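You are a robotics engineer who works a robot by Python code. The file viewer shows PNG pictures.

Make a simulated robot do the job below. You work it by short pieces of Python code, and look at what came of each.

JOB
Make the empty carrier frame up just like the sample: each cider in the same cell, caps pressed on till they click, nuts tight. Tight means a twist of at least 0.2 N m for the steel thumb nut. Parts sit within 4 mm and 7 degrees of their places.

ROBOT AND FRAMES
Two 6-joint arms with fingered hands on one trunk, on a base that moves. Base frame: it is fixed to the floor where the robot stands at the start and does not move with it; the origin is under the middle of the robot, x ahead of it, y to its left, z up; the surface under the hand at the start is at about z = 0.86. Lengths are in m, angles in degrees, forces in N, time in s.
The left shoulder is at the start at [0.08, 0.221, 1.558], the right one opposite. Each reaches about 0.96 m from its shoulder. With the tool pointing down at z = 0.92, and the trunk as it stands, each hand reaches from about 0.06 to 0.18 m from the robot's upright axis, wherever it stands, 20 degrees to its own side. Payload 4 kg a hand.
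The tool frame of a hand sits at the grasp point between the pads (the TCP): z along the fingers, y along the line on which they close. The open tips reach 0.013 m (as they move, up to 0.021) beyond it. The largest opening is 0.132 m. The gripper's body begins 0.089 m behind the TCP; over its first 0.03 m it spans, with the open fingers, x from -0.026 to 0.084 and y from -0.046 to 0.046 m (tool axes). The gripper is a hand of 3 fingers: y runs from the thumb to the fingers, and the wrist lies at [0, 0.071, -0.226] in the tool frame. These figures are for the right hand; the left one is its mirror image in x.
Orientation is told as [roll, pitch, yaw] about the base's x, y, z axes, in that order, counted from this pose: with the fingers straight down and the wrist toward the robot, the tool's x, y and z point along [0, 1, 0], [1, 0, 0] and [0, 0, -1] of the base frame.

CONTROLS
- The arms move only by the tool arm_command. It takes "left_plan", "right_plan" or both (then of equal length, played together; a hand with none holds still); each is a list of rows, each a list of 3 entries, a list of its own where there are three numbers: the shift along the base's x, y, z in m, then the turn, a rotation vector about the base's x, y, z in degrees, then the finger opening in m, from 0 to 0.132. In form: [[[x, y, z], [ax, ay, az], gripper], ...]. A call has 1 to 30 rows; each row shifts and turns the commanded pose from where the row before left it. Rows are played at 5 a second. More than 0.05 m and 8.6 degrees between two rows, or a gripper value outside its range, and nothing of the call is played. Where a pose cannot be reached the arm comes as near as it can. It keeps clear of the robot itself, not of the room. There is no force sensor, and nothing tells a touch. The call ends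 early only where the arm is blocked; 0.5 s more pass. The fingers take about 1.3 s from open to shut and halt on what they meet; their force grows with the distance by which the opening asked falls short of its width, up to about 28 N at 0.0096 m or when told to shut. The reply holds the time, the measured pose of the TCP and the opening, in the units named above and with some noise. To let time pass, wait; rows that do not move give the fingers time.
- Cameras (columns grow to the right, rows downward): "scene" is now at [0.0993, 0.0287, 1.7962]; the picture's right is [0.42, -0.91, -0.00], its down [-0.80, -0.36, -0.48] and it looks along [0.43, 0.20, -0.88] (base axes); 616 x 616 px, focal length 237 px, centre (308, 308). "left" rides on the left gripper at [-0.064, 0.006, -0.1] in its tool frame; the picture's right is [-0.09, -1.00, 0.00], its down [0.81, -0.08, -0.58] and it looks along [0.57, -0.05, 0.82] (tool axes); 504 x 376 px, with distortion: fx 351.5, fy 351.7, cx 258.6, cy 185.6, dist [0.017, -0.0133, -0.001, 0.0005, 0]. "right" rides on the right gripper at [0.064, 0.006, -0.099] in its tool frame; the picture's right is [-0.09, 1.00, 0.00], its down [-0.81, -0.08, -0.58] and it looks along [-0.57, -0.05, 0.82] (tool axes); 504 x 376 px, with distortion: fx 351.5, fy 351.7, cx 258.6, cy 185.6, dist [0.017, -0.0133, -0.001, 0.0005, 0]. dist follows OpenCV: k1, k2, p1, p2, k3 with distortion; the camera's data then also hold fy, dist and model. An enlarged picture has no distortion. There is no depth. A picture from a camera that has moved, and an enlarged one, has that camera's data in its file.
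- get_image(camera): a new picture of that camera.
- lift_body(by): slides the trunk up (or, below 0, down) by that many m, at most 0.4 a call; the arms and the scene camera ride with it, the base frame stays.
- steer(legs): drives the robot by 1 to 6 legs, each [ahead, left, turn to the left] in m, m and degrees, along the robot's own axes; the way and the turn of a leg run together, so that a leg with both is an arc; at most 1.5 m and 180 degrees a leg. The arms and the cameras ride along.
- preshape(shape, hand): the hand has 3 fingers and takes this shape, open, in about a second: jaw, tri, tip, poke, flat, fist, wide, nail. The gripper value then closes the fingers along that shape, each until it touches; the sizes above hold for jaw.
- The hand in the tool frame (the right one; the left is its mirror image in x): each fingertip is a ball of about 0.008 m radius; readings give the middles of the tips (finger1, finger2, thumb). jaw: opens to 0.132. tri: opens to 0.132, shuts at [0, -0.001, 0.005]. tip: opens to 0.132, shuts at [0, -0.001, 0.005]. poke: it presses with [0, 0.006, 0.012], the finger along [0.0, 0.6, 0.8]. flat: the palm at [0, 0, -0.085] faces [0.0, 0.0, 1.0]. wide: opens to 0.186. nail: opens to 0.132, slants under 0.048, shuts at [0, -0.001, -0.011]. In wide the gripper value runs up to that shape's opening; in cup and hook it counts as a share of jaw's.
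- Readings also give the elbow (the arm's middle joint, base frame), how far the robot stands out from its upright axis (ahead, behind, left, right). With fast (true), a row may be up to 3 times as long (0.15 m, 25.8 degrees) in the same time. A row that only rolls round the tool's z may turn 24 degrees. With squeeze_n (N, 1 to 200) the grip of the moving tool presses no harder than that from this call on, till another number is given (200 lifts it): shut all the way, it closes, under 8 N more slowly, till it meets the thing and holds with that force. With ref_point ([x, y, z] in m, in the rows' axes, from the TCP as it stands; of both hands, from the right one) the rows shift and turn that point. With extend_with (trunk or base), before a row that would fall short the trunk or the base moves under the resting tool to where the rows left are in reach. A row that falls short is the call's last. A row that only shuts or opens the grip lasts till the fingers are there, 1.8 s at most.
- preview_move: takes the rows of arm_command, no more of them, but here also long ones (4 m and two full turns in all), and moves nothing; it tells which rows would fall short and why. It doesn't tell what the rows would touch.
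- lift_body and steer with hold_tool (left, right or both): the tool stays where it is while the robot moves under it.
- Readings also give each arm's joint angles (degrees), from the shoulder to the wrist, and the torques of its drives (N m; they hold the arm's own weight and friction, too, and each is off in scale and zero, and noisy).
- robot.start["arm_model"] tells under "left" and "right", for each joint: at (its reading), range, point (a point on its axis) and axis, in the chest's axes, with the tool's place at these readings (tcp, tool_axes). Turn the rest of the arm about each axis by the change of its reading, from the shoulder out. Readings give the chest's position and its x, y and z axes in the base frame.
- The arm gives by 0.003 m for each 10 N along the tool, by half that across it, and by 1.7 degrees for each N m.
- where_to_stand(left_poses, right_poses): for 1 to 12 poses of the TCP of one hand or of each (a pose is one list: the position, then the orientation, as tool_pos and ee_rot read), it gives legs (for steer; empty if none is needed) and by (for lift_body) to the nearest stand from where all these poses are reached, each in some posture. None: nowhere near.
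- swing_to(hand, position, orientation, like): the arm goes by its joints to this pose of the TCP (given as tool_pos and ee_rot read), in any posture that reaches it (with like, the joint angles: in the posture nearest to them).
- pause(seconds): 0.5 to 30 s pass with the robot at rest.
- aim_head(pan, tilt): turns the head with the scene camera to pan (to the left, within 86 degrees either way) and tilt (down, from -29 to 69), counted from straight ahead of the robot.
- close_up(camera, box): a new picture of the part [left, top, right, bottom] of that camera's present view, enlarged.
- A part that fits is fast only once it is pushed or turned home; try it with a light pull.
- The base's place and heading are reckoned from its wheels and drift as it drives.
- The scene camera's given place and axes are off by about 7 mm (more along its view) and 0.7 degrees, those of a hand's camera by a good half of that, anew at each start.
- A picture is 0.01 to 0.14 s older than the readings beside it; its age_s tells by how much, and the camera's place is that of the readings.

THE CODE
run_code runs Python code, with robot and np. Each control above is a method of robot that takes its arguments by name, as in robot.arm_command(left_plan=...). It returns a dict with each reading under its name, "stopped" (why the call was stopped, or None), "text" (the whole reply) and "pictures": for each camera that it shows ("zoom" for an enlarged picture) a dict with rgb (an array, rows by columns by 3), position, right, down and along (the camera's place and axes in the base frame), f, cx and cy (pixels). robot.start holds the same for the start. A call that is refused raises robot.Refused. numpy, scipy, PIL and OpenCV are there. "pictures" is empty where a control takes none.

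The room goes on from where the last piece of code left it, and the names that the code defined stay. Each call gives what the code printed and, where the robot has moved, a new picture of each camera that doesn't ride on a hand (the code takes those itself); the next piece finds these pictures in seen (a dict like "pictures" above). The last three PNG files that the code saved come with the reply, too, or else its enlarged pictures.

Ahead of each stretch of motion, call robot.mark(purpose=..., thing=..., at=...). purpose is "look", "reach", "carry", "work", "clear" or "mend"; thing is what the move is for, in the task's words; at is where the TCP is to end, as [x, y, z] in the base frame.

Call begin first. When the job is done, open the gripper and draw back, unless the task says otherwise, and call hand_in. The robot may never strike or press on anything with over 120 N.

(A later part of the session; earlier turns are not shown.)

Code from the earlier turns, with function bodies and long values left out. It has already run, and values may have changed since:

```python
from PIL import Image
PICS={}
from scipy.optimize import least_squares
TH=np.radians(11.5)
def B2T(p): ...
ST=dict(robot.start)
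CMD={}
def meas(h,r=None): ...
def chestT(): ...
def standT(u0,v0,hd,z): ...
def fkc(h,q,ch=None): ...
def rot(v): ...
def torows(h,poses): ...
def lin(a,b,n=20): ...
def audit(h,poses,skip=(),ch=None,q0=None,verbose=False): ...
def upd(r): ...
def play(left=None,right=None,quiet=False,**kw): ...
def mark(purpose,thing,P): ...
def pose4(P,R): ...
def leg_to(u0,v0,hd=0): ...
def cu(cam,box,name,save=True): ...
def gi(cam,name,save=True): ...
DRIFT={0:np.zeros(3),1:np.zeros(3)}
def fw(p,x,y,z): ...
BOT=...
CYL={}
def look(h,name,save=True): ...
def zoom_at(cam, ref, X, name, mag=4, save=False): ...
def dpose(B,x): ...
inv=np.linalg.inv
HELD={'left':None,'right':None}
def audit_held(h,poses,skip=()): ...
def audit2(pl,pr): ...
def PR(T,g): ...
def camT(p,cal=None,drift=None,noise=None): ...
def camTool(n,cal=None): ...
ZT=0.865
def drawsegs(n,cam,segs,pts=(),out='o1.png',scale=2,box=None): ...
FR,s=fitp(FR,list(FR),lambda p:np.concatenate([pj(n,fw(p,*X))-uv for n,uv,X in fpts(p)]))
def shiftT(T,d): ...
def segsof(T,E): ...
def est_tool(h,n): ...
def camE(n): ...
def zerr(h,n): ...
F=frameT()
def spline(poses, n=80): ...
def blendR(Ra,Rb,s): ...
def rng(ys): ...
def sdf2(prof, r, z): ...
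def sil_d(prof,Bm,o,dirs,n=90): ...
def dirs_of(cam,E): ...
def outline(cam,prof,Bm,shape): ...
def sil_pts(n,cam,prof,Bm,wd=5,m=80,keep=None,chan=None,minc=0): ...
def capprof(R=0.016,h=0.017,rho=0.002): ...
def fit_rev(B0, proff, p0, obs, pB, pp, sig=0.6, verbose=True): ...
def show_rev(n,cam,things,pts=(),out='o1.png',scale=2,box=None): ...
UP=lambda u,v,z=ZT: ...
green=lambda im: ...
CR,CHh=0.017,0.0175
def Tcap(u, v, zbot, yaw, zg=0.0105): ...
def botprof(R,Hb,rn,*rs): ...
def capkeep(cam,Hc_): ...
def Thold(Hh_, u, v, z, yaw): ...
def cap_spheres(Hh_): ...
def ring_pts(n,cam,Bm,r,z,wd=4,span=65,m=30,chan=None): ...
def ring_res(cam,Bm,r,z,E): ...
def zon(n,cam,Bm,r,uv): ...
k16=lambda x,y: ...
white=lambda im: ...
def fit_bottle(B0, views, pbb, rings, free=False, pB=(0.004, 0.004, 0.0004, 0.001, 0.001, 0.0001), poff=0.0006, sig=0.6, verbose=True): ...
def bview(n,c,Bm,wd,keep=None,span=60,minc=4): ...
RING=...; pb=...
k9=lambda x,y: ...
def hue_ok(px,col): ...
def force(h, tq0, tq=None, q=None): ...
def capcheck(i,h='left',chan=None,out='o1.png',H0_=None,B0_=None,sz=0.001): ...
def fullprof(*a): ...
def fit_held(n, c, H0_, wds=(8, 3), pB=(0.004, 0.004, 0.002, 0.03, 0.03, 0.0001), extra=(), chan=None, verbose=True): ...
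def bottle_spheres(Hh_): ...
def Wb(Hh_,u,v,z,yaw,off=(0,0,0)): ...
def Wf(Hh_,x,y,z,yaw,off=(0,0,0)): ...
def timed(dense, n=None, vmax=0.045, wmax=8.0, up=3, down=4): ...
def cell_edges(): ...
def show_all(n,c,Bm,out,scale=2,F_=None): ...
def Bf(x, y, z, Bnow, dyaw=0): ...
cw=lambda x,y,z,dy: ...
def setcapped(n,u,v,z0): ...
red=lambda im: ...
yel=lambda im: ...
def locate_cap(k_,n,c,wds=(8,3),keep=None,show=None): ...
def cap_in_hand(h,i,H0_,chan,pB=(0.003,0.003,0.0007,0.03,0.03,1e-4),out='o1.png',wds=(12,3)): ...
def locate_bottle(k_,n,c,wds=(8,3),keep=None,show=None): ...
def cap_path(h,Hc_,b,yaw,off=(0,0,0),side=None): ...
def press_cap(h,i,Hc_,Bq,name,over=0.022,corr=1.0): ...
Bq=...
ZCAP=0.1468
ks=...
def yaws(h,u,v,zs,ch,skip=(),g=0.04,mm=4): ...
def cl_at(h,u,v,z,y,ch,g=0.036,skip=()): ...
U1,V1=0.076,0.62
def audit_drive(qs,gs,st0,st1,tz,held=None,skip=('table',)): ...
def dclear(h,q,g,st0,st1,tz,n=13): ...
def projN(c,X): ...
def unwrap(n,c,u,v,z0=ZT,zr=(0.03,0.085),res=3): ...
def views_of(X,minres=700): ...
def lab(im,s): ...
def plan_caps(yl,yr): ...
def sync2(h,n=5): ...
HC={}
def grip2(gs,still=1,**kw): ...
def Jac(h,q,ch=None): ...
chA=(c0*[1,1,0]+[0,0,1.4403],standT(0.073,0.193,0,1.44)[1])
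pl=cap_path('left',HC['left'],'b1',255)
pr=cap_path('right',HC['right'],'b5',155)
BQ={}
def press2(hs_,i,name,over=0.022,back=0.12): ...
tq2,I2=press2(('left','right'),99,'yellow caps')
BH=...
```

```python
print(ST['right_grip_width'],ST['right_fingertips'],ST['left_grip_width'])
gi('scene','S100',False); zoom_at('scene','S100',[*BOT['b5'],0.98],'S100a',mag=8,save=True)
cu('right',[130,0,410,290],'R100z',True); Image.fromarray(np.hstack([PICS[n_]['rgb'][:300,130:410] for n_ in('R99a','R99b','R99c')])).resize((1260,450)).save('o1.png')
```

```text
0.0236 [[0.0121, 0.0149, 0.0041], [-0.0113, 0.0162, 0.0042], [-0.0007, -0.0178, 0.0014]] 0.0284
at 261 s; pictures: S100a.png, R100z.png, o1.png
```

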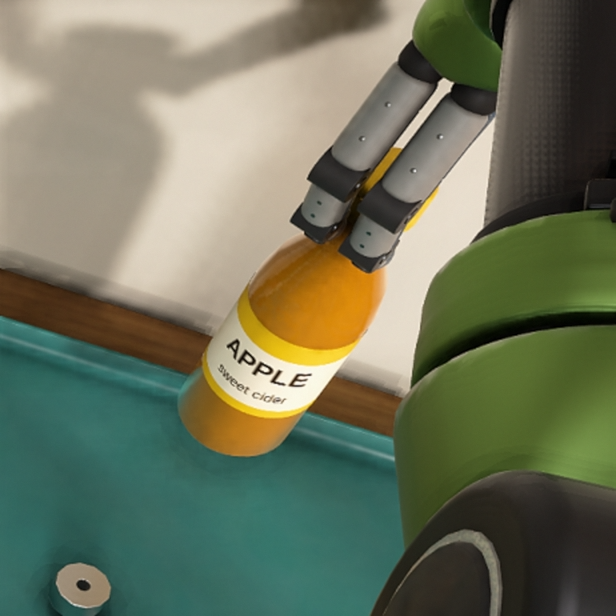

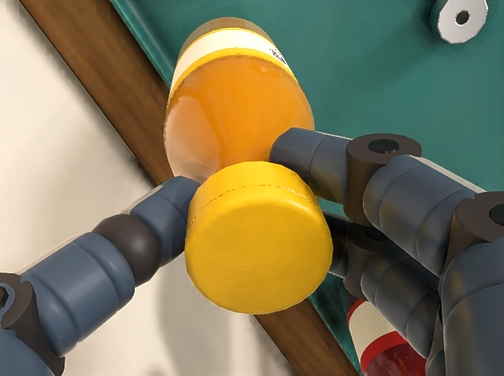

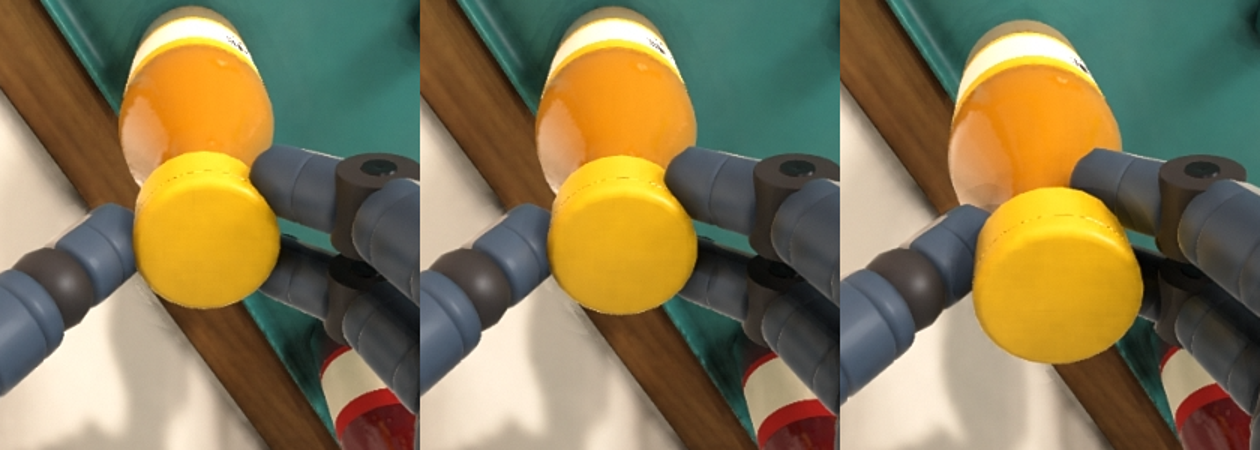

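```python
def fit_pair(n,c,Hb0,chan,wds=(14,6,3),free=True,ymargin=25,keepc=None):
    # bottle pose in the tool frame and the cap's height on it
    Hb_=Hb0; zc=ZCAP
    for wd in wds:
        Hc_=Hb_@UP(0,0,zc); yc=min(outline(c,capprof(CR,CHh),Hc_,PICS[n]['rgb'].shape)[:,1])
        Ec=sil_pts(n,c,capprof(CR,CHh),Hc_,wd,m=80,keep=keepc or capkeep(c,Hc_),chan=chan); _,Es,Rg_=bview(n,c,Hb_,wd,keep=lambda p:p[1]<yc-ymargin); dc,ds=dirs_of(c,Ec),dirs_of(c,Es)
        def res(x):
            Bm=dpose(Hb_@UP(0,0,0.15),x[:6])@UP(0,0,-0.15); s,tb=sil_d(capprof(CR,CHh),Bm@UP(0,0,zc+x[6]),c['position'],dc); s2,tb2=sil_d(botprof(*pb),Bm,c['position'],ds)
            return [s/tb*c['f'],s2/tb2*c['f']*0.5]+[ring_res(c,Bm,RING[0],z,E) for z,E in zip(RING[1:],Rg_) if len(E)]
        f=lambda x:np.concatenate([r_/0.6/np.sqrt(max(1,len(r_)/12)) for r_ in res(x)]+[x/np.array([0.006,0.006,0.006,0.04,0.04,1e-4,0.004 if free and wd!=wds[0] else 1e-5])])
        s=least_squares(f,np.zeros(7),loss='soft_l1',x_scale=0.001,jac=lambda x:np.array([(f(x+2e-5*e)-f(x-2e-5*e))/4e-5 for e in np.eye(7)]).T,max_nfev=15); rr=res(s.x); Hb_=dpose(Hb_@UP(0,0,0.15),s.x[:6])@UP(0,0,-0.15); zc+=s.x[6]
    sd=np.sqrt(np.diag(np.linalg.inv(s.jac.T@s.jac))); print(n,'foot in hand',Hb_[:3,3],'axis',Hb_[:3,2],'cap at',round(zc,4),'+-',round(sd[6],4),'res',[round(float(np.median(np.abs(r_))),2) for r_ in rr])
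    return Hb_,zc,np.concatenate([Ec,Es]+[E for E in Rg_ if len(E)])
c=camTool('R100z'); best_=None
H0_=HC['right']@UP(0,0,-ZCAP); 
for dz,dy in((0.017,0.001),):
    Hg=shiftT(H0_,[-0.001,dy,-dz]); show_rev('R100z',c,[(capprof(CR,CHh),Hg@UP(0,0,ZCAP)),(botprof(*pb),Hg)],out='o1.png')
cu('left',[120,0,400,240],'L100z',False)
_=fit_pair('L100z',camTool('L100z'),inv(est_tool('left','L99c'))@BH['left'],yel,wds=(6,3,3)); _=fit_pair('L89cz',camTool('L89cz'),inv(est_tool('left','L89c'))@Bq,red,wds=(6,3,3))
```

```text
L100z foot in hand [-0.0016 -0.0055  0.1562] axis [-0.0056  0.056  -0.9984] cap at 0.1453 +- 0.0008 res [0.28, 0.45, 0.07, 0.3]
L89cz foot in hand [-0.001  -0.0094  0.1603] axis [-0.0105  0.0616 -0.998 ] cap at 0.147 +- 0.0009 res [0.22, 0.89, 0.12, 0.23]
at 261 s; pictures: o1.png
```

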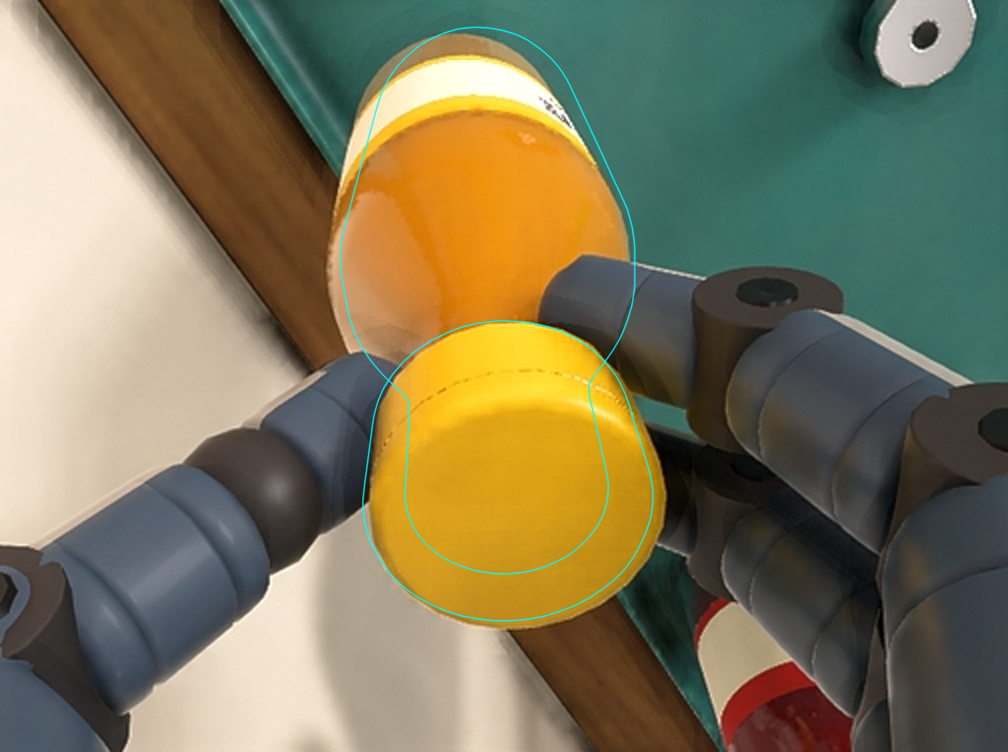

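```python
Hg2=dpose(Hg@UP(0,0,0.15),np.array([0,0.0015,0,0,0,0]))@UP(0,0,-0.15)
Hg2=Hg.copy(); Hg2[:3,:3]=rot([1.8,0,0])@Hg[:3,:3]; Hg2[:3,3]=(Hg@[0,0,0.15,1])[:3]+[0,0.001,0]-Hg2[:3,2]*0.15
Hr,zc,E=fit_pair('R100z',c,Hg2,yel,wds=(12,6,3,3),keepc=lambda p:True); show_rev('R100z',c,[(capprof(CR,CHh),Hr@UP(0,0,zc)),(botprof(*pb),Hr)],pts=E,out='o1.png')
TWr=est_tool('right','R99c'); print((TWr@Hr)[:3,2:])
for n_ in('R99a','R99b'):
    c_=camTool(n_); Hq,zq,E=fit_pair(n_,c_,inv(est_tool('right',n_))@BQ['right'],yel,wds=(4,3,2,2),ymargin=10); print('  world',(est_tool('right',n_)@Hq)[:3,3], 'cap z',(est_tool('right',n_)@Hq@UP(0,0,zq))[2,3]-ZT)
for n_ in('L99a','L99b'):
    c_=camTool(n_); Hq,zq,E=fit_pair(n_,c_,inv(est_tool('left',n_))@BQ['left'],yel,wds=(4,3,2,2),ymargin=10); print('  world',(est_tool('left',n_)@Hq)[:3,3], 'cap z',(est_tool('left',n_)@Hq@UP(0,0,zq))[2,3]-ZT)
show_rev('S100a',camT('S100a'),[(capprof(CR,CHh),TWr@Hr@UP(0,0,zc)),(botprof(*pb),TWr@Hr)],out='o2.png',scale=1.5)
```

```text
R100z foot in hand [-0.0028 -0.0072  0.1422] axis [ 0.0097  0.0686 -0.9976] cap at 0.1471 +- 0.0009 res [0.25, 0.45, 0.23, 0.26]
[[-0.0381  0.9115]
 [ 0.009   0.4594]
 [ 0.9992  0.894 ]]
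R99a foot in hand [-0.0012 -0.0035  0.1652] axis [-0.0012  0.0289 -0.9996] cap at 0.1504 +- 0.0012 res [0.24, 0.15, 0.03, 0.24]
  world [0.9062 0.46   0.8656] cap z 0.15096572984524825
R99b foot in hand [-0.0003 -0.0029  0.1591] axis [-0.007   0.0206 -0.9998] cap at 0.1465 +- 0.0012 res [0.27, 0.32, 0.24, 0.04]
  world [0.906  0.4609 0.8639] cap z 0.1453992447745085
L99a foot in hand [-0.0018 -0.0017  0.1638] axis [ 0.0057  0.0266 -0.9996] cap at 0.1493 +- 0.0012 res [0.14, 0.34, 0.22, 0.37]
  world [0.8573 0.8715 0.8695] cap z 0.1538183435883962
L99b foot in hand [-0.0038 -0.0011  0.1558] axis [ 0.0194  0.0236 -0.9995] cap at 0.1447 +- 0.0011 res [0.19, 0.46, 0.01, 0.29]
  world [0.8567 0.8713 0.8664] cap z 0.146126716330921
at 261 s; pictures: o1.png, o2.png
```

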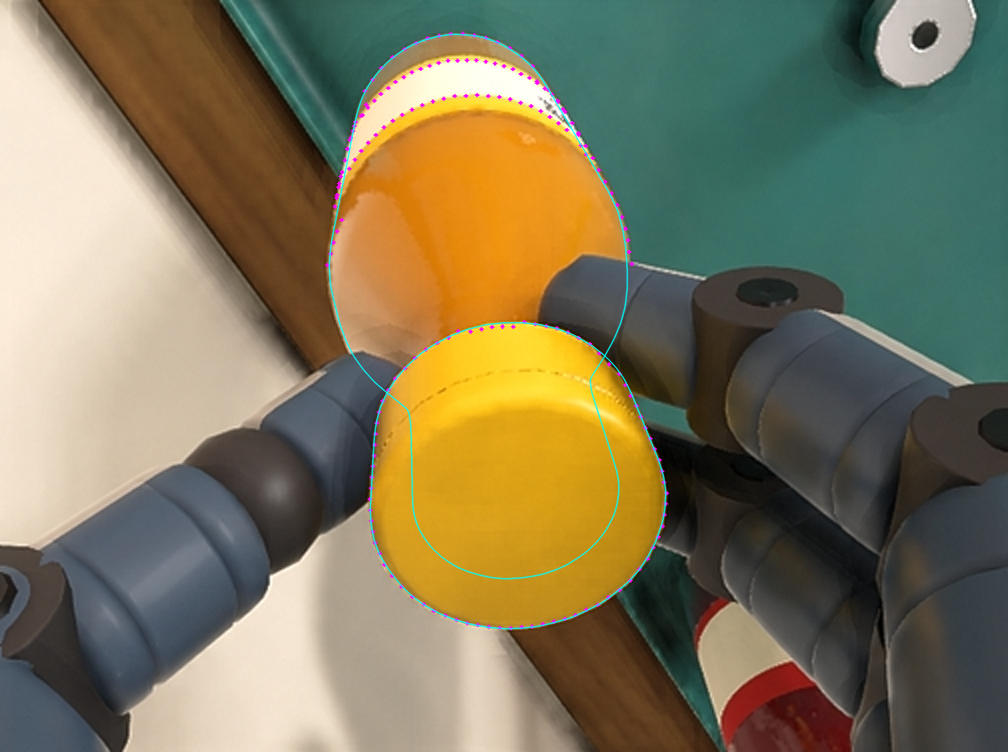

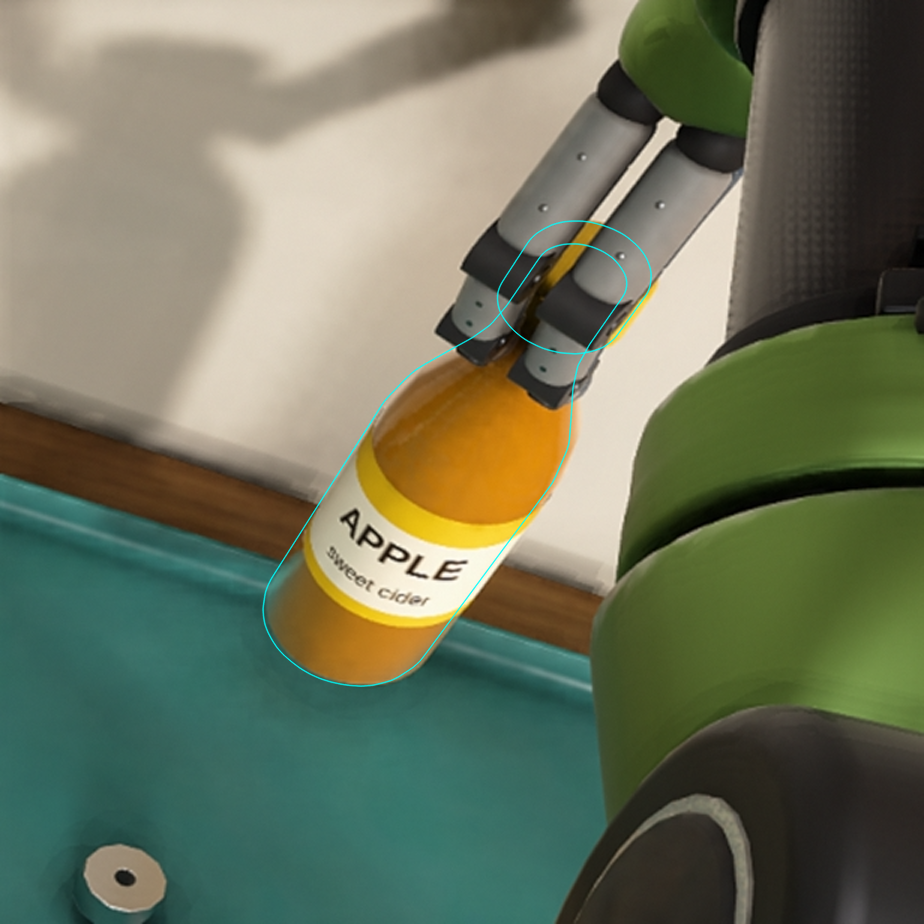

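```python
print('right dtau',np.array(PICS['R99b']['ST']['right_joint torques'])-tq2['right'],'left dtau',np.array(PICS['L99b']['ST']['left_joint torques'])-tq2['left'])
HB_={'right':Hr}; HB_['left']=fit_held('L100z',camTool('L100z'),inv(est_tool('left','L99c'))@BH['left'],chan=yel)
Image.fromarray(np.vstack([unwrap('L99z',camE('L99z'),*BQ['left'][:2,3],z0=BQ['left'][2,3],zr=(0.04,0.08)),unwrap('S100a',camT('S100a'),0.9115,0.4594,z0=0.894,zr=(0.04,0.08))])).save('o1.png')
for k_ in('b1','b1n','b5','b5n'): CYL.pop(k_,None)
for h in HB_: HELD[h]=bottle_spheres(HB_[h])
ER={h:est_tool(h,h[0].upper()+'99c')[:3,3]-CMD[h][0] for h in HB_}; print(ER)
SP={'left':(0.795,0.865),'right':(0.865,0.452)}
Pl,Rl,_=CMD['left']; Pr,Rr,_=CMD['right']
dl=spline([(Pl,Rl,0.0),Wb(HB_['left'],0.835,0.870,ZT+0.013,232,ER['left']),Wb(HB_['left'],0.80,0.8655,ZT+0.009,201,ER['left']),Wb(HB_['left'],*SP['left'],ZT+0.004,195,ER['left']),Wb(HB_['left'],*SP['left'],ZT-0.0015,195,ER['left'])])
pl=timed(dl,vmax=0.02,wmax=8,up=2,down=1)[:-1]+[Wb(HB_['left'],*SP['left'],ZT+z,195,ER['left']) for z in(0.003,0.0005,-0.0015)]
dr=spline([(Pr,Rr,0.0),Wb(HB_['right'],0.875,0.454,ZT+0.018,157,ER['right']),Wb(HB_['right'],*SP['right'],ZT+0.004,158,ER['right'])])
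pr=timed(dr,n=len(pl)-2,up=2,down=3)+[Wb(HB_['right'],*SP['right'],ZT+z,158,ER['right']) for z in(0.0005,-0.0015)]
for h,p in(('left',pl),('right',pr)): audit(h,p,skip=('table',)); audit_held(h,p,skip=('table',)); print([np.round((pose4(a,b)@HB_[h])[:3,3],3).tolist() for a,b,_ in p])
for y in(195,230,260,270,275): print(y,cl_at('left',*SP['left'],1.027,y,chestT(),0.046))
```

```text
right dtau [  1.17 -12.27  -0.05 -10.92   0.79  -3.04  -0.28] left dtau [ -0.11 -15.49  -0.25  -8.58   2.29  -0.97  -0.48]
foot in hand [-0.0013 -0.0056  0.1577] axis [-0.0073  0.0557 -0.9984] res [0.25, 0.64, 0.16, 0.31]
{'right': array([ 0.0014, -0.0013, -0.0011]), 'left': array([ 0.0011, -0.0004, -0.0016])}
left 12 rows; joint margin (np.float64(4.5), 9) max dq 7.7 clear ((0.057, 'b2n', 27), 1) q end [   1.   39.    0.   80.   -9.  -82. -167.]
left held clear ((0.047, 'b2', 46), 2) [0.048, 0.048, 0.047, 0.048, 0.05, 0.051, 0.053, 0.056, 0.059, 0.059, 0.059, 0.059]
[[0.857, 0.875, 0.879], [0.852, 0.874, 0.879], [0.844, 0.872, 0.879], [0.835, 0.871, 0.88], [0.827, 0.87, 0.879], [0.818, 0.869, 0.879], [0.81, 0.867, 0.878], [0.802, 0.866, 0.876], [0.795, 0.865, 0.873], [0.794, 0.865, 0.87], [0.794, 0.865, 0.867], [0.794, 0.865, 0.865]]
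right 12 rows; joint margin (np.float64(20.8), 9) max dq 3.4 clear ((0.02, 'wall', 35), 0) q end [  -7.   53.    0.   51.  -18.  -72. -151.]
right held clear ((0.041, 'wall', 0), 0) [0.041, 0.046, 0.053, 0.061, 0.059, 0.052, 0.048, 0.046, 0.045, 0.044, 0.044, 0.044]
[[0.907, 0.46, 0.895], [0.902, 0.459, 0.895], [0.895, 0.458, 0.893], [0.887, 0.457, 0.891], [0.88, 0.456, 0.888], [0.873, 0.455, 0.884], [0.869, 0.454, 0.879], [0.866, 0.454, 0.875], [0.864, 0.453, 0.872], [0.864, 0.453, 0.87], [0.864, 0.453, 0.867], [0.864, 0.453, 0.865]]
195 (4, 0.084, 'b2', 0.16, -81, -167)
230 (24, 0.074, 'b2', 0.171, -90, -134)
260 (11, 0.056, 'b2n', 0.192, -103, -109)
270 (6, 0.051, 'b2n', 0.201, -108, -100)
275 (4, 0.05, 'b2n', 0.206, -110, -96)
at 261 s; pictures: o1.png
```

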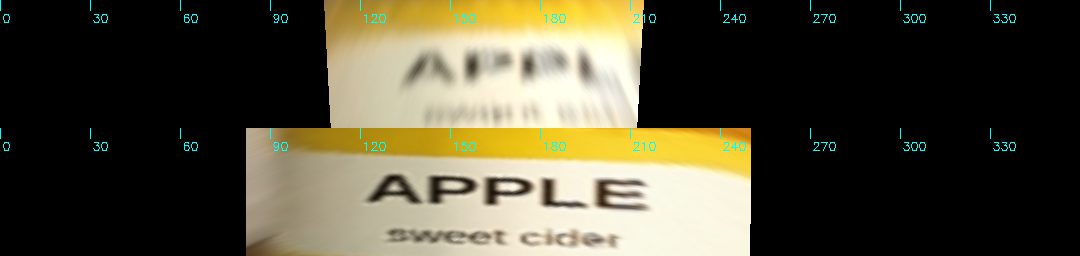

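```python
SP={'left':(0.815,0.865),'right':(0.865,0.452)}
dl=spline([(Pl,Rl,0.0),Wb(HB_['left'],0.84,0.870,ZT+0.013,230,ER['left']),Wb(HB_['left'],0.818,0.8655,ZT+0.009,201,ER['left']),Wb(HB_['left'],*SP['left'],ZT+0.005,196,ER['left'])])
pl=timed(dl,vmax=0.02,wmax=8.3,up=1,down=2)+[Wb(HB_['left'],*SP['left'],ZT+z,196,ER['left']) for z in(0.001,-0.0015)]
pr=timed(dr,n=len(pl)-2,up=2,down=3)+[Wb(HB_['right'],*SP['right'],ZT+z,158,ER['right']) for z in(0.001,-0.0015)]
for h,p in(('left',pl),('right',pr)): audit(h,p,skip=('table',))
print(cl_at('left',*SP['left'],1.027,270,chestT(),0.046),cl_at('left',*SP['left'],1.045,270,chestT(),0.046))
tq={h:np.array(ST[h+'_joint torques']) for h in HB_}
mark('carry','apple ciders',pl[-1][0]); r=play(left=pl,right=pr)
for h in HB_:
    n=h[0].upper()+'101'; look(h,n,False); cu(h,[120,0,400,240] if h=='left' else [130,0,410,290],n+'z',False); Hq=fit_held(n+'z',camTool(n+'z'),HB_[h],chan=yel); B_=est_tool(h,n)@Hq; print(h,force(h,tq[h]),'foot',B_[:3,3],'axis',B_[:3,2]); HB_[h]=Hq; BQ[h]=B_
```

```text
left 11 rows; joint margin (np.float64(5.8), 8) max dq 8.3 clear ((0.057, 'b2n', 27), 0) q end [   1.   42.    0.   74.  -10.  -80. -166.]
right 11 rows; joint margin (np.float64(20.8), 8) max dq 3.7 clear ((0.02, 'wall', 35), 0) q end [  -7.   53.    0.   51.  -18.  -72. -151.]
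(9, 0.04, 'b2n', 0.216, -105, -97) (8, 0.048, 'b2n', 0.218, -106, -99)
left P [0.8171 0.8633 1.0222] rpy [  -0.4   -3.3 -163.9] err mm [-0.6 -0.6 -0.7] rot [-0.1  0.1  0.1] grip 0.0283 q [0.6, 41.3, 0.0, 75.6, -9.8, -81.1, -165.9] tq [0.5, 18.46, 0.25, 6.97, -0.31, 0.4, 0.06]
right P [0.8648 0.4495 1.0058] rpy [  0.4  -3.7 158.2] err mm [-0.7 -1.5 -1.2] rot [ 0.1 -0.3  0.2] grip 0.0236 q [-6.5, 51.3, 0.0, 53.7, -17.2, -72.8, -151.7] tq [-3.64, 16.95, -0.34, 8.76, -0.86, 0.12, -0.03]
R101 tcp [0.8657 0.4498 1.0065] err mm [ 0.3 -1.2 -0.5] rot [ 0.1 -0.2  0.1]
foot in hand [-0.0024 -0.008   0.1414] axis [ 0.0073  0.073  -0.9973] res [0.2, 0.36, 0.2, 0.26]
right [ 0.8 -0.3  3.1] foot [0.8646 0.4514 0.8645] axis [-0.0073  0.0025  1.    ]
L101 tcp [0.8161 0.8634 1.0226] err mm [-1.6 -0.6 -0.3] rot [-0.01  0.06  0.15]
foot in hand [ 0.001  -0.0063  0.1575] axis [-0.0216  0.0601 -0.998 ] res [0.17, 0.63, 0.36, 0.15]
left [-3.1  1.1  6.1] foot [0.814  0.8628 0.8648] axis [-0.0068  0.013   0.9999]
at 264 s; pictures: scene, 640_zoom.png, 642_zoom.png
```

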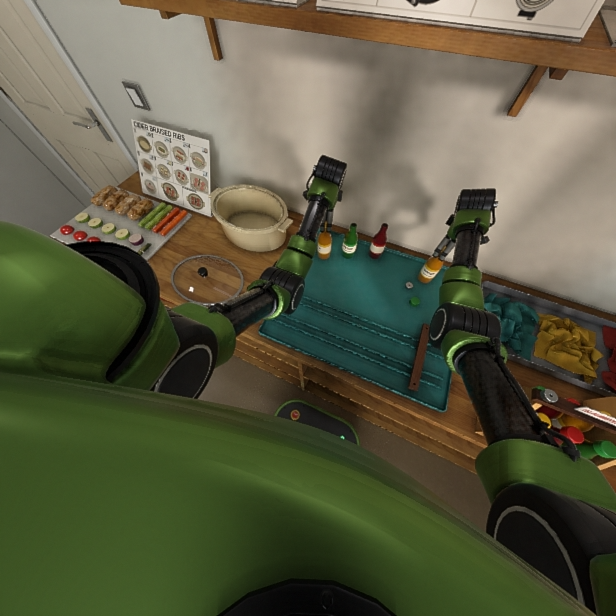

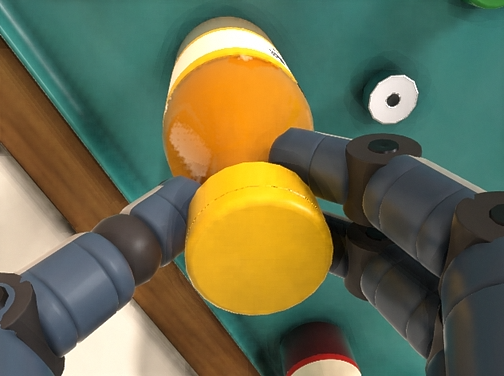

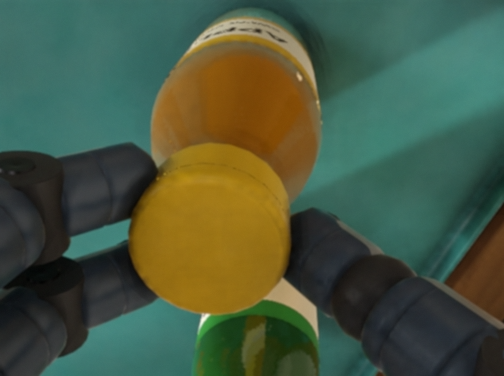

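```python
mark('clear','apple ciders',CMD['left'][0]); r=grip2({'left':0.048,'right':0.048},still=0)
POS={}
for h in HB_:
    n=h[0].upper()+'102'; look(h,n,False); cu(h,[120,0,400,240] if h=='left' else [130,0,410,290],n+'z',False); TW_=est_tool(h,n)
    Hq=fit_held(n+'z',camTool(n+'z'),inv(TW_)@UP(*BQ[h][:2,3]),chan=yel,wds=(10,4,3),pB=(0.004,0.004,0.002,0.003,0.003,1e-4)); B_=TW_@Hq; POS[h]=(B_@[0,0,0.155,1])[:3]; ER[h]=TW_[:3,3]-CMD[h][0]; print(h,B_[:3,3],B_[:3,2],POS[h],ER[h])
def Wcap(h,yaw,dz=0,g=0.048): return PR(shiftT(Tcap(POS[h][0],POS[h][1],ZT+ZCAP+dz,yaw),-0.6*ER[h]),g)
ys=np.interp(np.cumsum([0.5,1,1,1,1,1,1,1,1,0.5])/9,[0,1],[196,270])
pl=[Wcap('left',y) for y in ys]; pl[0]=(pl[0][0],blendR(CMD['left'][1],pl[0][1],0.95),0.048)
pr=timed(lin(tuple(CMD['right']),Wcap('right',152),20),n=5,up=1,down=2)
for h,p in(('left',pl),('right',pr)): audit(h,p,skip=('table',))
print([round(float(np.linalg.norm(r_[1])),1) for r_ in torows('left',pl)],np.round(pl[0][0]-CMD['left'][0],4))
```

```text
left grip 0.0477 [[-0.0121, 0.0325, 0.0044], [0.0124, 0.0322, 0.0048], [-0.0005, -0.0328, 0.0047]]
right grip 0.0472 [[0.0122, 0.0309, 0.0047], [-0.0121, 0.0317, 0.0049], [0.0, -0.0325, 0.0038]]
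R102 tcp [0.8657 0.4495 1.0068] err mm [ 0.2 -1.5 -0.2] rot [ 0.1  -0.13  0.11]
foot in hand [-0.0027 -0.0081  0.1418] axis [ 0.0036  0.0691 -0.9976] res [0.2, 0.38, 0.24, 0.32]
right [0.8643 0.4515 0.8644] [0.0007 0.0035 1.    ] [0.8644 0.4521 1.0194] [-0.0002 -0.0016 -0.0006]
L102 tcp [0.8166 0.8629 1.0233] err mm [-1.1 -1.1  0.5] rot [-0.07  0.05  0.13]
foot in hand [ 0.001  -0.0061  0.1585] axis [-0.0062  0.0574 -0.9983] res [0.22, 0.51, 0.28, 0.22]
left [0.8139 0.8628 0.8655] [ 0.0002 -0.0014  1.    ] [0.814  0.8626 1.0205] [-0.0009 -0.0006  0.0011]
left 10 rows; joint margin (np.float64(9.9), 9) max dq 8.3 clear ((0.039, 'b2n', 27), 9) q end [  -3.   52.    0.   55.  -40. -105.  -98.]
right 5 rows; joint margin (np.float64(22.0), 0) max dq 2.3 clear ((0.049, 'wall', 35), 0) q end [  -8.   52.    0.   55.  -22.  -75. -145.]
[4.2, 8.4, 8.2, 8.2, 8.2, 8.2, 8.2, 8.2, 8.2, 4.1] [-0.0022 -0.0007  0.0032]
at 265 s; pictures: scene, 646_zoom.png, 648_zoom.png
```

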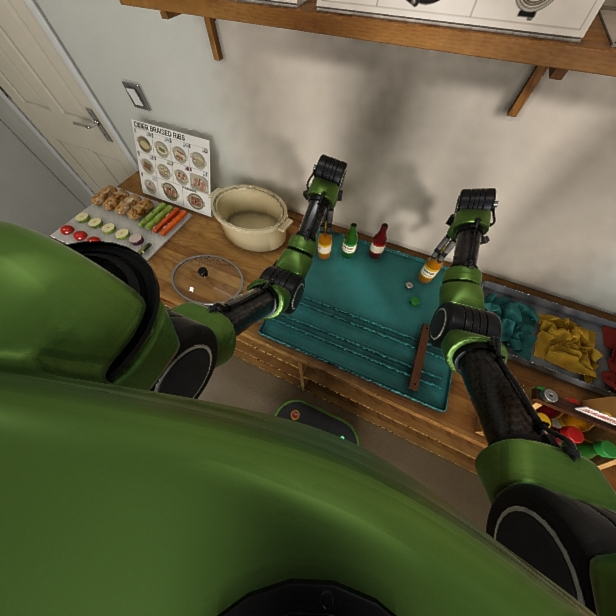

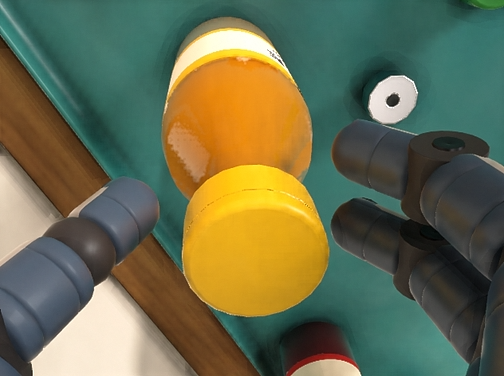

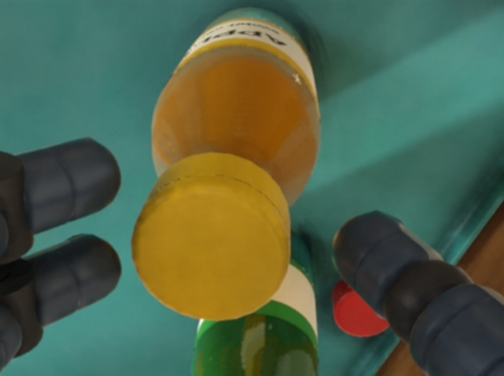

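```python
pl=[Wcap('left',y,-0.002) for y in ys]; pl[0]=(pl[0][0],blendR(CMD['left'][1],pl[0][1],0.95),0.048)
pr=timed(lin(tuple(CMD['right']),Wcap('right',152,-0.002),20),n=6,up=1,down=2)
mark('reach','apple ciders',pl[-1][0]); r=play(left=pl,right=pr)
for h,o in(('left','o1.png'),('right','o2.png')):
    n=h[0].upper()+'103'; look(h,n,False); cu(h,[120,0,400,240] if h=='left' else [130,0,410,240],n+'z',False); TW_=est_tool(h,n)
    HB_[h]=fit_held(n+'z',camTool(n+'z'),inv(TW_)@UP(*POS[h][:2]),chan=yel,wds=(10,4,3),pB=(0.004,0.004,0.002,0.003,0.003,1e-4)); print(h,'cap in hand',(HB_[h]@UP(0,0,ZCAP))[:3,3],'world',(TW_@HB_[h])[:3,3])
    show_rev(n+'z',camTool(n+'z'),[(fullprof(),HB_[h])],out=o,scale=1.2)
```

```text
left P [0.8139 0.8642 1.0244] rpy [  0.1  -1.5 -89.8] err mm [-0.6  0.2  0.3] rot [ 0.  -0.1  0.2] grip 0.048 q [-3.5, 50.8, 0.0, 57.4, -40.3, -106.3, -98.4] tq [0.25, 18.36, 0.64, 6.13, -0.55, 0.02, 0.01]
right P [0.8657 0.4512 1.0231] rpy [  0.1  -1.7 152. ] err mm [ 0.1 -1.4 -2. ] rot [0.  0.2 0. ] grip 0.0471 q [-7.4, 51.2, 0.0, 56.5, -21.6, -75.7, -145.7] tq [-2.47, 16.38, -0.21, 7.91, -0.75, 0.31, -0.02]
L103 tcp [0.8141 0.8645 1.0251] err mm [-0.4  0.5  1. ] rot [-0.02 -0.19  0.14]
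foot in hand [-0.0004 -0.0031  0.1597] axis [ 0.0048  0.0261 -0.9996] res [0.3, 0.57, 0.14, 0.3]
left cap in hand [0.0003 0.0007 0.013 ] world [0.814  0.8633 0.865 ]
R103 tcp [0.8654 0.4512 1.0237] err mm [-0.2 -1.3 -1.5] rot [-0.04  0.29  0.  ]
foot in hand [-0.0008 -0.0033  0.1592] axis [-0.0005  0.0325 -0.9995] res [0.21, 0.43, 0.28, 0.26]
right cap in hand [-0.0009  0.0015  0.0125] world [0.8645 0.4523 0.8642]
at 268 s; pictures: scene, o1.png, o2.png
```

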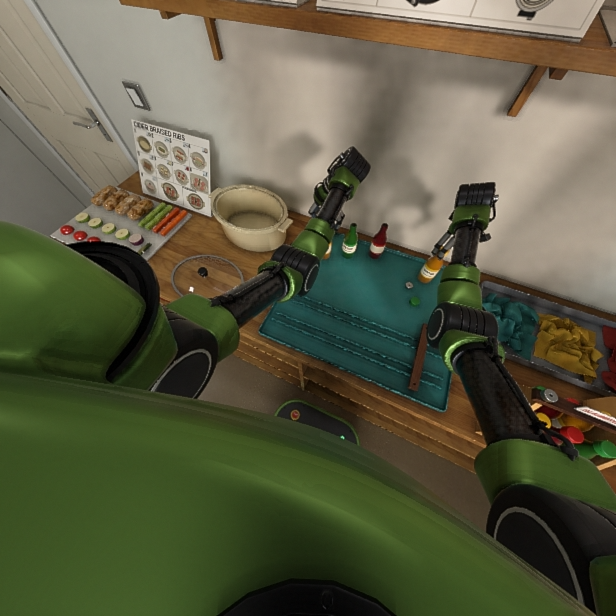

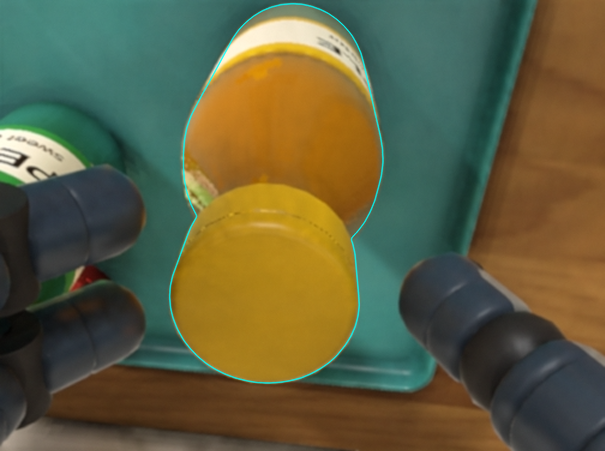

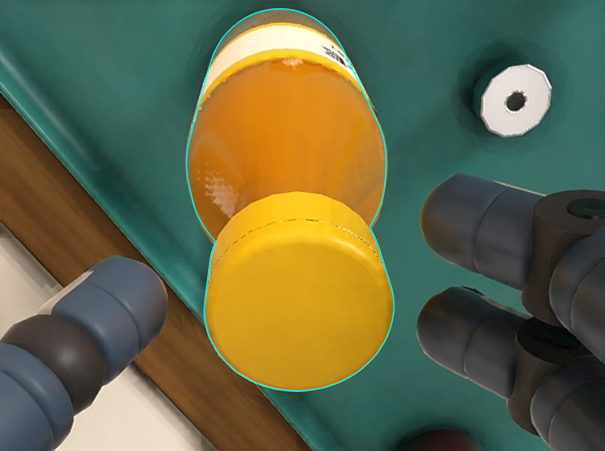

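```python
r=grip2({'left':0.0,'right':0.0},squeeze_n=20); tq={h:np.array(ST[h+'_joint torques']) for h in HB_}
mark('work','yellow caps',CMD['right'][0]+[0,0,0.013])
r=play(**{h:[(CMD[h][0]+[0,0,z],CMD[h][1],0.0) for z in(0.003,0.008,0.012,0.014)] for h in HB_},quiet=True)
def held_fit(h,i,chan,o=None,wds=(10,4,3)):
    n=f'{h[0].upper()}{i}'; look(h,n,False); cu(h,[120,0,400,240] if h=='left' else [130,0,410,240],n+'z',False); TW_=est_tool(h,n)
    HB_[h]=fit_held(n+'z',camTool(n+'z'),HB_[h],chan=chan,wds=wds); HELD[h]=bottle_spheres(HB_[h]); ER[h]=TW_[:3,3]-CMD[h][0]; B_=TW_@HB_[h]; print(h,'world foot',B_[:3,3],'axis',B_[:3,2],'err',ER[h])
    if o: show_rev(n+'z',camTool(n+'z'),[(fullprof(),HB_[h])],out=o,scale=1.2)
    return B_
for h,o in(('left','o1.png'),('right','o2.png')): held_fit(h,104,yel,o); print(force(h,tq[h]))
```

```text
left grip 0.0256 [[-0.0126, 0.0208, 0.0048], [0.0115, 0.0215, 0.0054], [0.0004, -0.0196, 0.0049]]
right grip 0.0265 [[0.0118, 0.0206, 0.0052], [-0.0116, 0.0207, 0.0048], [0.0002, -0.02, 0.0034]]
L104 tcp [0.8132 0.8633 1.0395] err mm [-1.3 -0.7  1.4] rot [-0.05 -0.09  0.04]
foot in hand [-0.0005 -0.0047  0.1597] axis [ 0.0067  0.0449 -0.999 ] res [0.24, 0.53, 0.17, 0.23]
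left world foot [0.8135 0.8642 0.879 ] axis [ 0.0051 -0.0175  0.9998] err [-0.0007 -0.0001  0.0007]
[-0.2  0.3 -2.8]
R104 tcp [0.8658 0.4499 1.04  ] err mm [ 0.2 -2.6  0.9] rot [-0.08  0.33  0.01]
foot in hand [-0.0008 -0.0053  0.1587] axis [ 0.0001  0.0565 -0.9984] res [0.33, 0.38, 0.25, 0.24]
right world foot [0.8665 0.4505 0.8805] axis [-0.0213  0.0144  0.9997] err [ 0.0005 -0.0021  0.0001]
[-0.4  0.2 -1.1]
at 272 s; pictures: scene, o1.png, o2.png
```

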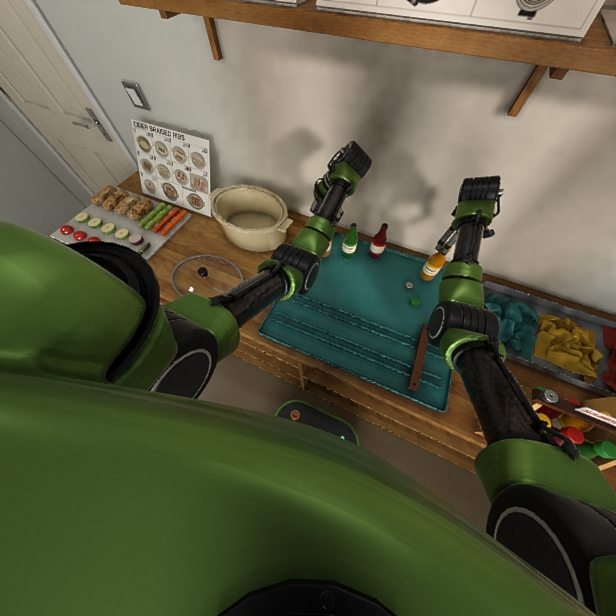

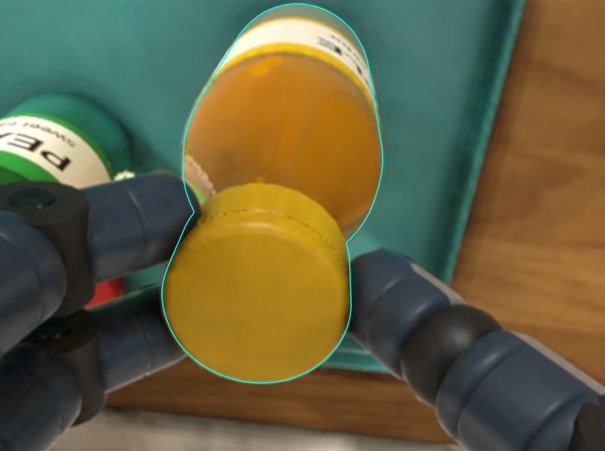

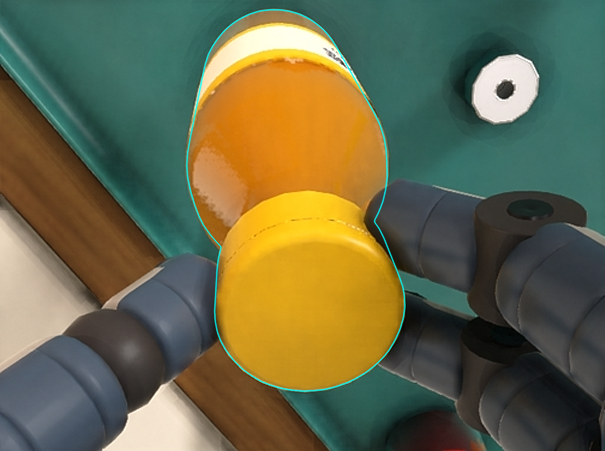

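```python
c0,_=chestT(); U3,V3,Z3=0.076,0.10,1.575; ch3=standT(U3,V3,0,Z3); dS=ch3[0]-c0; print(dS)
HL,HR=HB_['left'],HB_['right']
wR=Wb(HR,0.665,-0.165,1.075,156); wL=Wb(HL,0.725,0.11,1.075,215); sh=lambda W,d:(W[0]+d,W[1],W[2])
Pl,Rl,_=CMD['left']; Pr,Rr,_=CMD['right']
dl=spline([(Pl,Rl,0.0),Wb(HL,0.785,0.845,0.888,258),Wb(HL,0.748,0.765,0.893,238),sh(wL,-dS)]); dr=spline([(Pr,Rr,0.0),Wb(HR,0.82,0.42,0.893,153),Wb(HR,0.74,0.38,0.895,155),sh(wR,-dS)])
pl=timed(dl,vmax=0.035,wmax=7,up=3,down=3); pr=timed(dr,n=len(pl),up=3,down=3)
ql=audit('left',pl,skip=('table',)); audit_held('left',pl,skip=('table',)); qr=audit('right',pr,skip=('table',)); audit_held('right',pr,skip=('table',)); audit2(pl,pr)
audit_drive({'left':ql,'right':qr},{'left':0.03,'right':0.03},(U1,V1),(U3,V3),Z3)
d2=spline([wR,Wf(HR,0.06,0.026,0.205,157),Wf(HR,0.0,0.03,0.198,158),Wf(HR,-0.036,0.042,0.175,158),Wf(HR,-0.039,0.055,0.125,158),Wf(HR,-0.0335,0.0655,0.092,158),Wf(HR,-0.033,0.066,0.084,158)],160)
p2=timed(d2,vmax=0.033,up=3,down=4); audit('right',p2,ch=ch3,q0=qr,verbose=True); audit_held('right',p2)
```

```text
[-0.0042 -0.5237  0.1832]
left 12 rows; joint margin (np.float64(8.0), 1) max dq 6.3 clear ((0.058, 'b2n', 27), 0) q end [ -24.   39.    0.   84.  -32. -100. -132.]
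left held clear ((0.047, 'b2', 46), 0) [0.047, 0.048, 0.049, 0.048, 0.048, 0.051, 0.061, 0.077, 0.098, 0.114, 0.117, 0.11]
right 12 rows; joint margin (np.float64(7.4), 11) max dq 6.6 clear ((0.047, 'brk', 18), 0) q end [   2.   25.    0.  110.  -13.  -99. -165.]
right held clear ((0.037, 'nut2', 7), 11) [0.046, 0.045, 0.044, 0.049, 0.045, 0.04, 0.042, 0.048, 0.059, 0.054, 0.043, 0.037]
hand to hand [0.209 0.216 0.224 0.225 0.214 0.2   0.183 0.165 0.146 0.133 0.124 0.12 ]
left drive clear ((0.04, 'shelf', 18), np.float64(0.0))
right drive clear ((0.08, 'pBLn', 48), np.float64(0.92))
0 [ 0.6606 -0.1672  1.2333] [   3.   24.    0.  111.  -13. -100. -165.] (0.101, 'shelf', 20)
1 [ 0.6457 -0.1671  1.2323] [   3.   22.    0.  114.  -13. -101. -165.] (0.114, 'shelf', 20)
2 [ 0.6233 -0.167   1.2306] [   3.   19.    0.  119.  -12. -102. -166.] (0.133, 'shelf', 20)
3 [ 0.5934 -0.1667  1.228 ] [   3.   15.    0.  124.  -12. -103. -167.] (0.13, 'frame', 25)
4 [ 0.5636 -0.1655  1.2254] [   3.   11.    0.  129.  -12. -105. -167.] (0.127, 'frame', 25)
5 [ 0.5341 -0.1621  1.2219] [   3.    7.    0.  134.  -12. -105. -168.] (0.123, 'frame', 25)
6 [ 0.5064 -0.156   1.213 ] [   2.    2.    0.  138.  -12. -105. -167.] (0.112, 'frame', 25)
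7 [ 0.4895 -0.1461  1.1924] [   0.   -3.    0.  140.  -13. -101. -165.] (0.09, 'frame', 25)
8 [ 0.4877 -0.1388  1.1634] [  -1.   -6.    0.  137.  -14.  -96. -163.] (0.061, 'frame', 25)
9 [ 0.488  -0.1324  1.1404] [  -2.   -9.    0.  135.  -14.  -91. -160.] (0.046, 'frame', 25)
10 [ 0.4916 -0.1264  1.1239] [  -4.   -9.    0.  132.  -15.  -89. -159.] (0.035, 'frame', 25)
11 [ 0.4934 -0.1242  1.1123] [  -4.  -10.    0.  131.  -15.  -87. -158.] (0.028, 'frame', 25)
12 [ 0.4937 -0.1239  1.1063] [  -4.  -10.    0.  130.  -15.  -86. -157.] (0.025, 'frame', 25)
right 13 rows; joint margin (np.float64(4.3), 5) max dq 5.6 clear ((0.025, 'frame', 25), 12) q end [  -4.  -10.    0.  130.  -15.  -86. -157.]
right held clear ((0.003, 'frame', 3), 11) [0.073, 0.061, 0.045, 0.031, 0.028, 0.025, 0.027, 0.026, 0.018, 0.012, 0.005, 0.003, 0.003]
at 272 s; pictures: none, as the robot has not moved
```

```python
wR=Wb(HR,0.665,-0.165,1.075,152); wL=Wb(HL,0.71,0.11,1.075,213)
dl=spline([(Pl,Rl,0.0),Wb(HL,0.785,0.845,0.888,258),Wb(HL,0.744,0.765,0.893,238),sh(wL,-dS)]); dr=spline([(Pr,Rr,0.0),Wb(HR,0.82,0.42,0.893,152),Wb(HR,0.74,0.38,0.895,152),sh(wR,-dS)])
pl=timed(dl,vmax=0.033,wmax=7,up=3,down=3); pr=timed(dr,n=len(pl),up=3,down=3)
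ql=audit('left',pl,skip=('table',)); qr=audit('right',pr,skip=('table',)); assert ql is not None and qr is not None
mark('carry','apple ciders',Wf(HR,-0.033,0.066,0.01,158)[0]); r=play(left=pl,right=pr); assert not r['stopped']
def ride(fn):
    # run a trunk or base move and carry the commanded poses along with the chest
    ca,Ra=chestT(); cm={h:list(CMD[h]) for h in('left','right')}; r=fn(); upd(r); cb,Rb=chestT(); dR=Rb@Ra.T
    for h in cm:
        P=cb+dR@(cm[h][0]-ca); CMD[h]=[P,dR@cm[h][1],cm[h][2]]; print(h,'meas-cmd',np.round((meas(h)[0]-P)*1000,1),ST[h+'_grip_width'])
    print(r['stopped'],cb); return r
r=ride(lambda:robot.lift_body(by=Z3-c0[2]))
ql,qr=[np.array(ST[h+'_joint angles']) for h in('left','right')]; audit_drive({'left':ql,'right':qr},{'left':0.03,'right':0.03},(U1,V1),(U3,V3),chestT()[0][2])
```

```text
left 12 rows; joint margin (np.float64(8.0), 1) max dq 6.7 clear ((0.058, 'b2n', 27), 0) q end [ -25.   37.    0.   88.  -32. -101. -134.]
right 12 rows; joint margin (np.float64(10.6), 11) max dq 6.5 clear ((0.047, 'brk', 18), 0) q end [   2.   25.    0.  109.  -15. -100. -161.]
left P [0.7156 0.6338 1.052 ] rpy [   0.4   -2.7 -146.7] err mm [-0.4 -1.8  0.4] rot [-0.1  0.1  0.3] grip 0.0256 q [-25.1, 36.9, 0.0, 88.7, -31.7, -101.5, -134.4] tq [0.46, 17.42, 0.3, 7.38, -0.6, 0.28, 0.04]
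right P [0.673  0.3557 1.05  ] rpy [  0.   -3.3 152. ] err mm [ 0.8 -0.7 -0.5] rot [ 0.  0. -0.] grip 0.0255 q [1.9, 24.9, 0.0, 110.0, -15.3, -100.4, -161.6] tq [-3.31, 12.75, -0.28, 8.32, -0.81, 0.44, 0.01]
left meas-cmd [ 0.4 -2.8 -2.6] 0.0256
right meas-cmd [ 1.2 -2.2 -1.9] 0.0256
None [0.0827 0.6206 1.5754]
left drive clear ((0.057, 'shelf', 19), np.float64(0.0))
right drive clear ((0.076, 'pBLn', 48), np.float64(0.92))
at 279 s; pictures: scene
```

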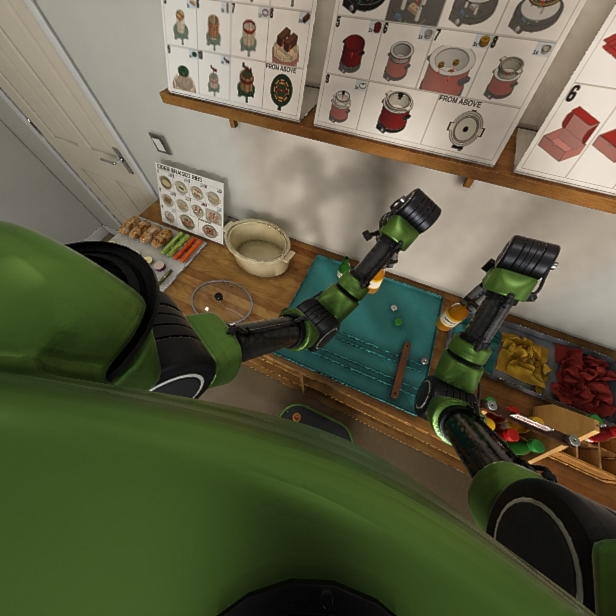

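```python
r=ride(lambda:robot.steer(legs=[leg_to(U3,V3)])); x,y,a=ST['robot x, y, heading']; print(B2T([x,y,0])[:2],a-np.degrees(TH))
STAND=3; DRIFT[3]=np.zeros(3)
gi('scene','S105',False); zoom_at('scene','S105',fw(FR,0,0,0.1),'S105z',mag=4)
for h in('left','right'): held_fit(h,105,yel)
drawsegs('S105z',camT('S105z'),segsof(F,cell_edges()),out='o1.png',scale=1.6); drawsegs('R105',camE('R105'),segsof(F,cell_edges()),out='o2.png',scale=2)
```

```text
left meas-cmd [ 0.  -1.6  0.3] 0.0246
right meas-cmd [-0.7 -1.9 -0.6] 0.0249
None [0.0806 0.1088 1.5738]
[0.0726 0.1097] -0.40000000000000036
L105 tcp [0.7144 0.1177 1.2352] err mm [-0.4 -4.4  1.4] rot [-0.06  0.13  0.22]
foot in hand [0.0002 0.0003 0.1597] axis [ 0.0028  0.0074 -1.    ] res [0.25, 0.5, 0.26, 0.27]
left world foot [0.709  0.1138 1.0751] axis [0.0302 0.0256 0.9992] err [-0.0002 -0.003   0.0008]
R105 tcp [ 0.6696 -0.1594  1.2334] err mm [-0.4 -2.5  0.4] rot [ 0.16  0.07 -0.03]
foot in hand [-0.0026  0.0003  0.1588] axis [ 0.0137  0.0131 -0.9998] res [0.27, 0.36, 0.26, 0.24]
right world foot [ 0.6626 -0.1523  1.0743] axis [ 0.0309 -0.0336  0.999 ] err [-0.0006 -0.0022 -0.0001]
at 297 s; pictures: scene, o1.png, o2.png
```

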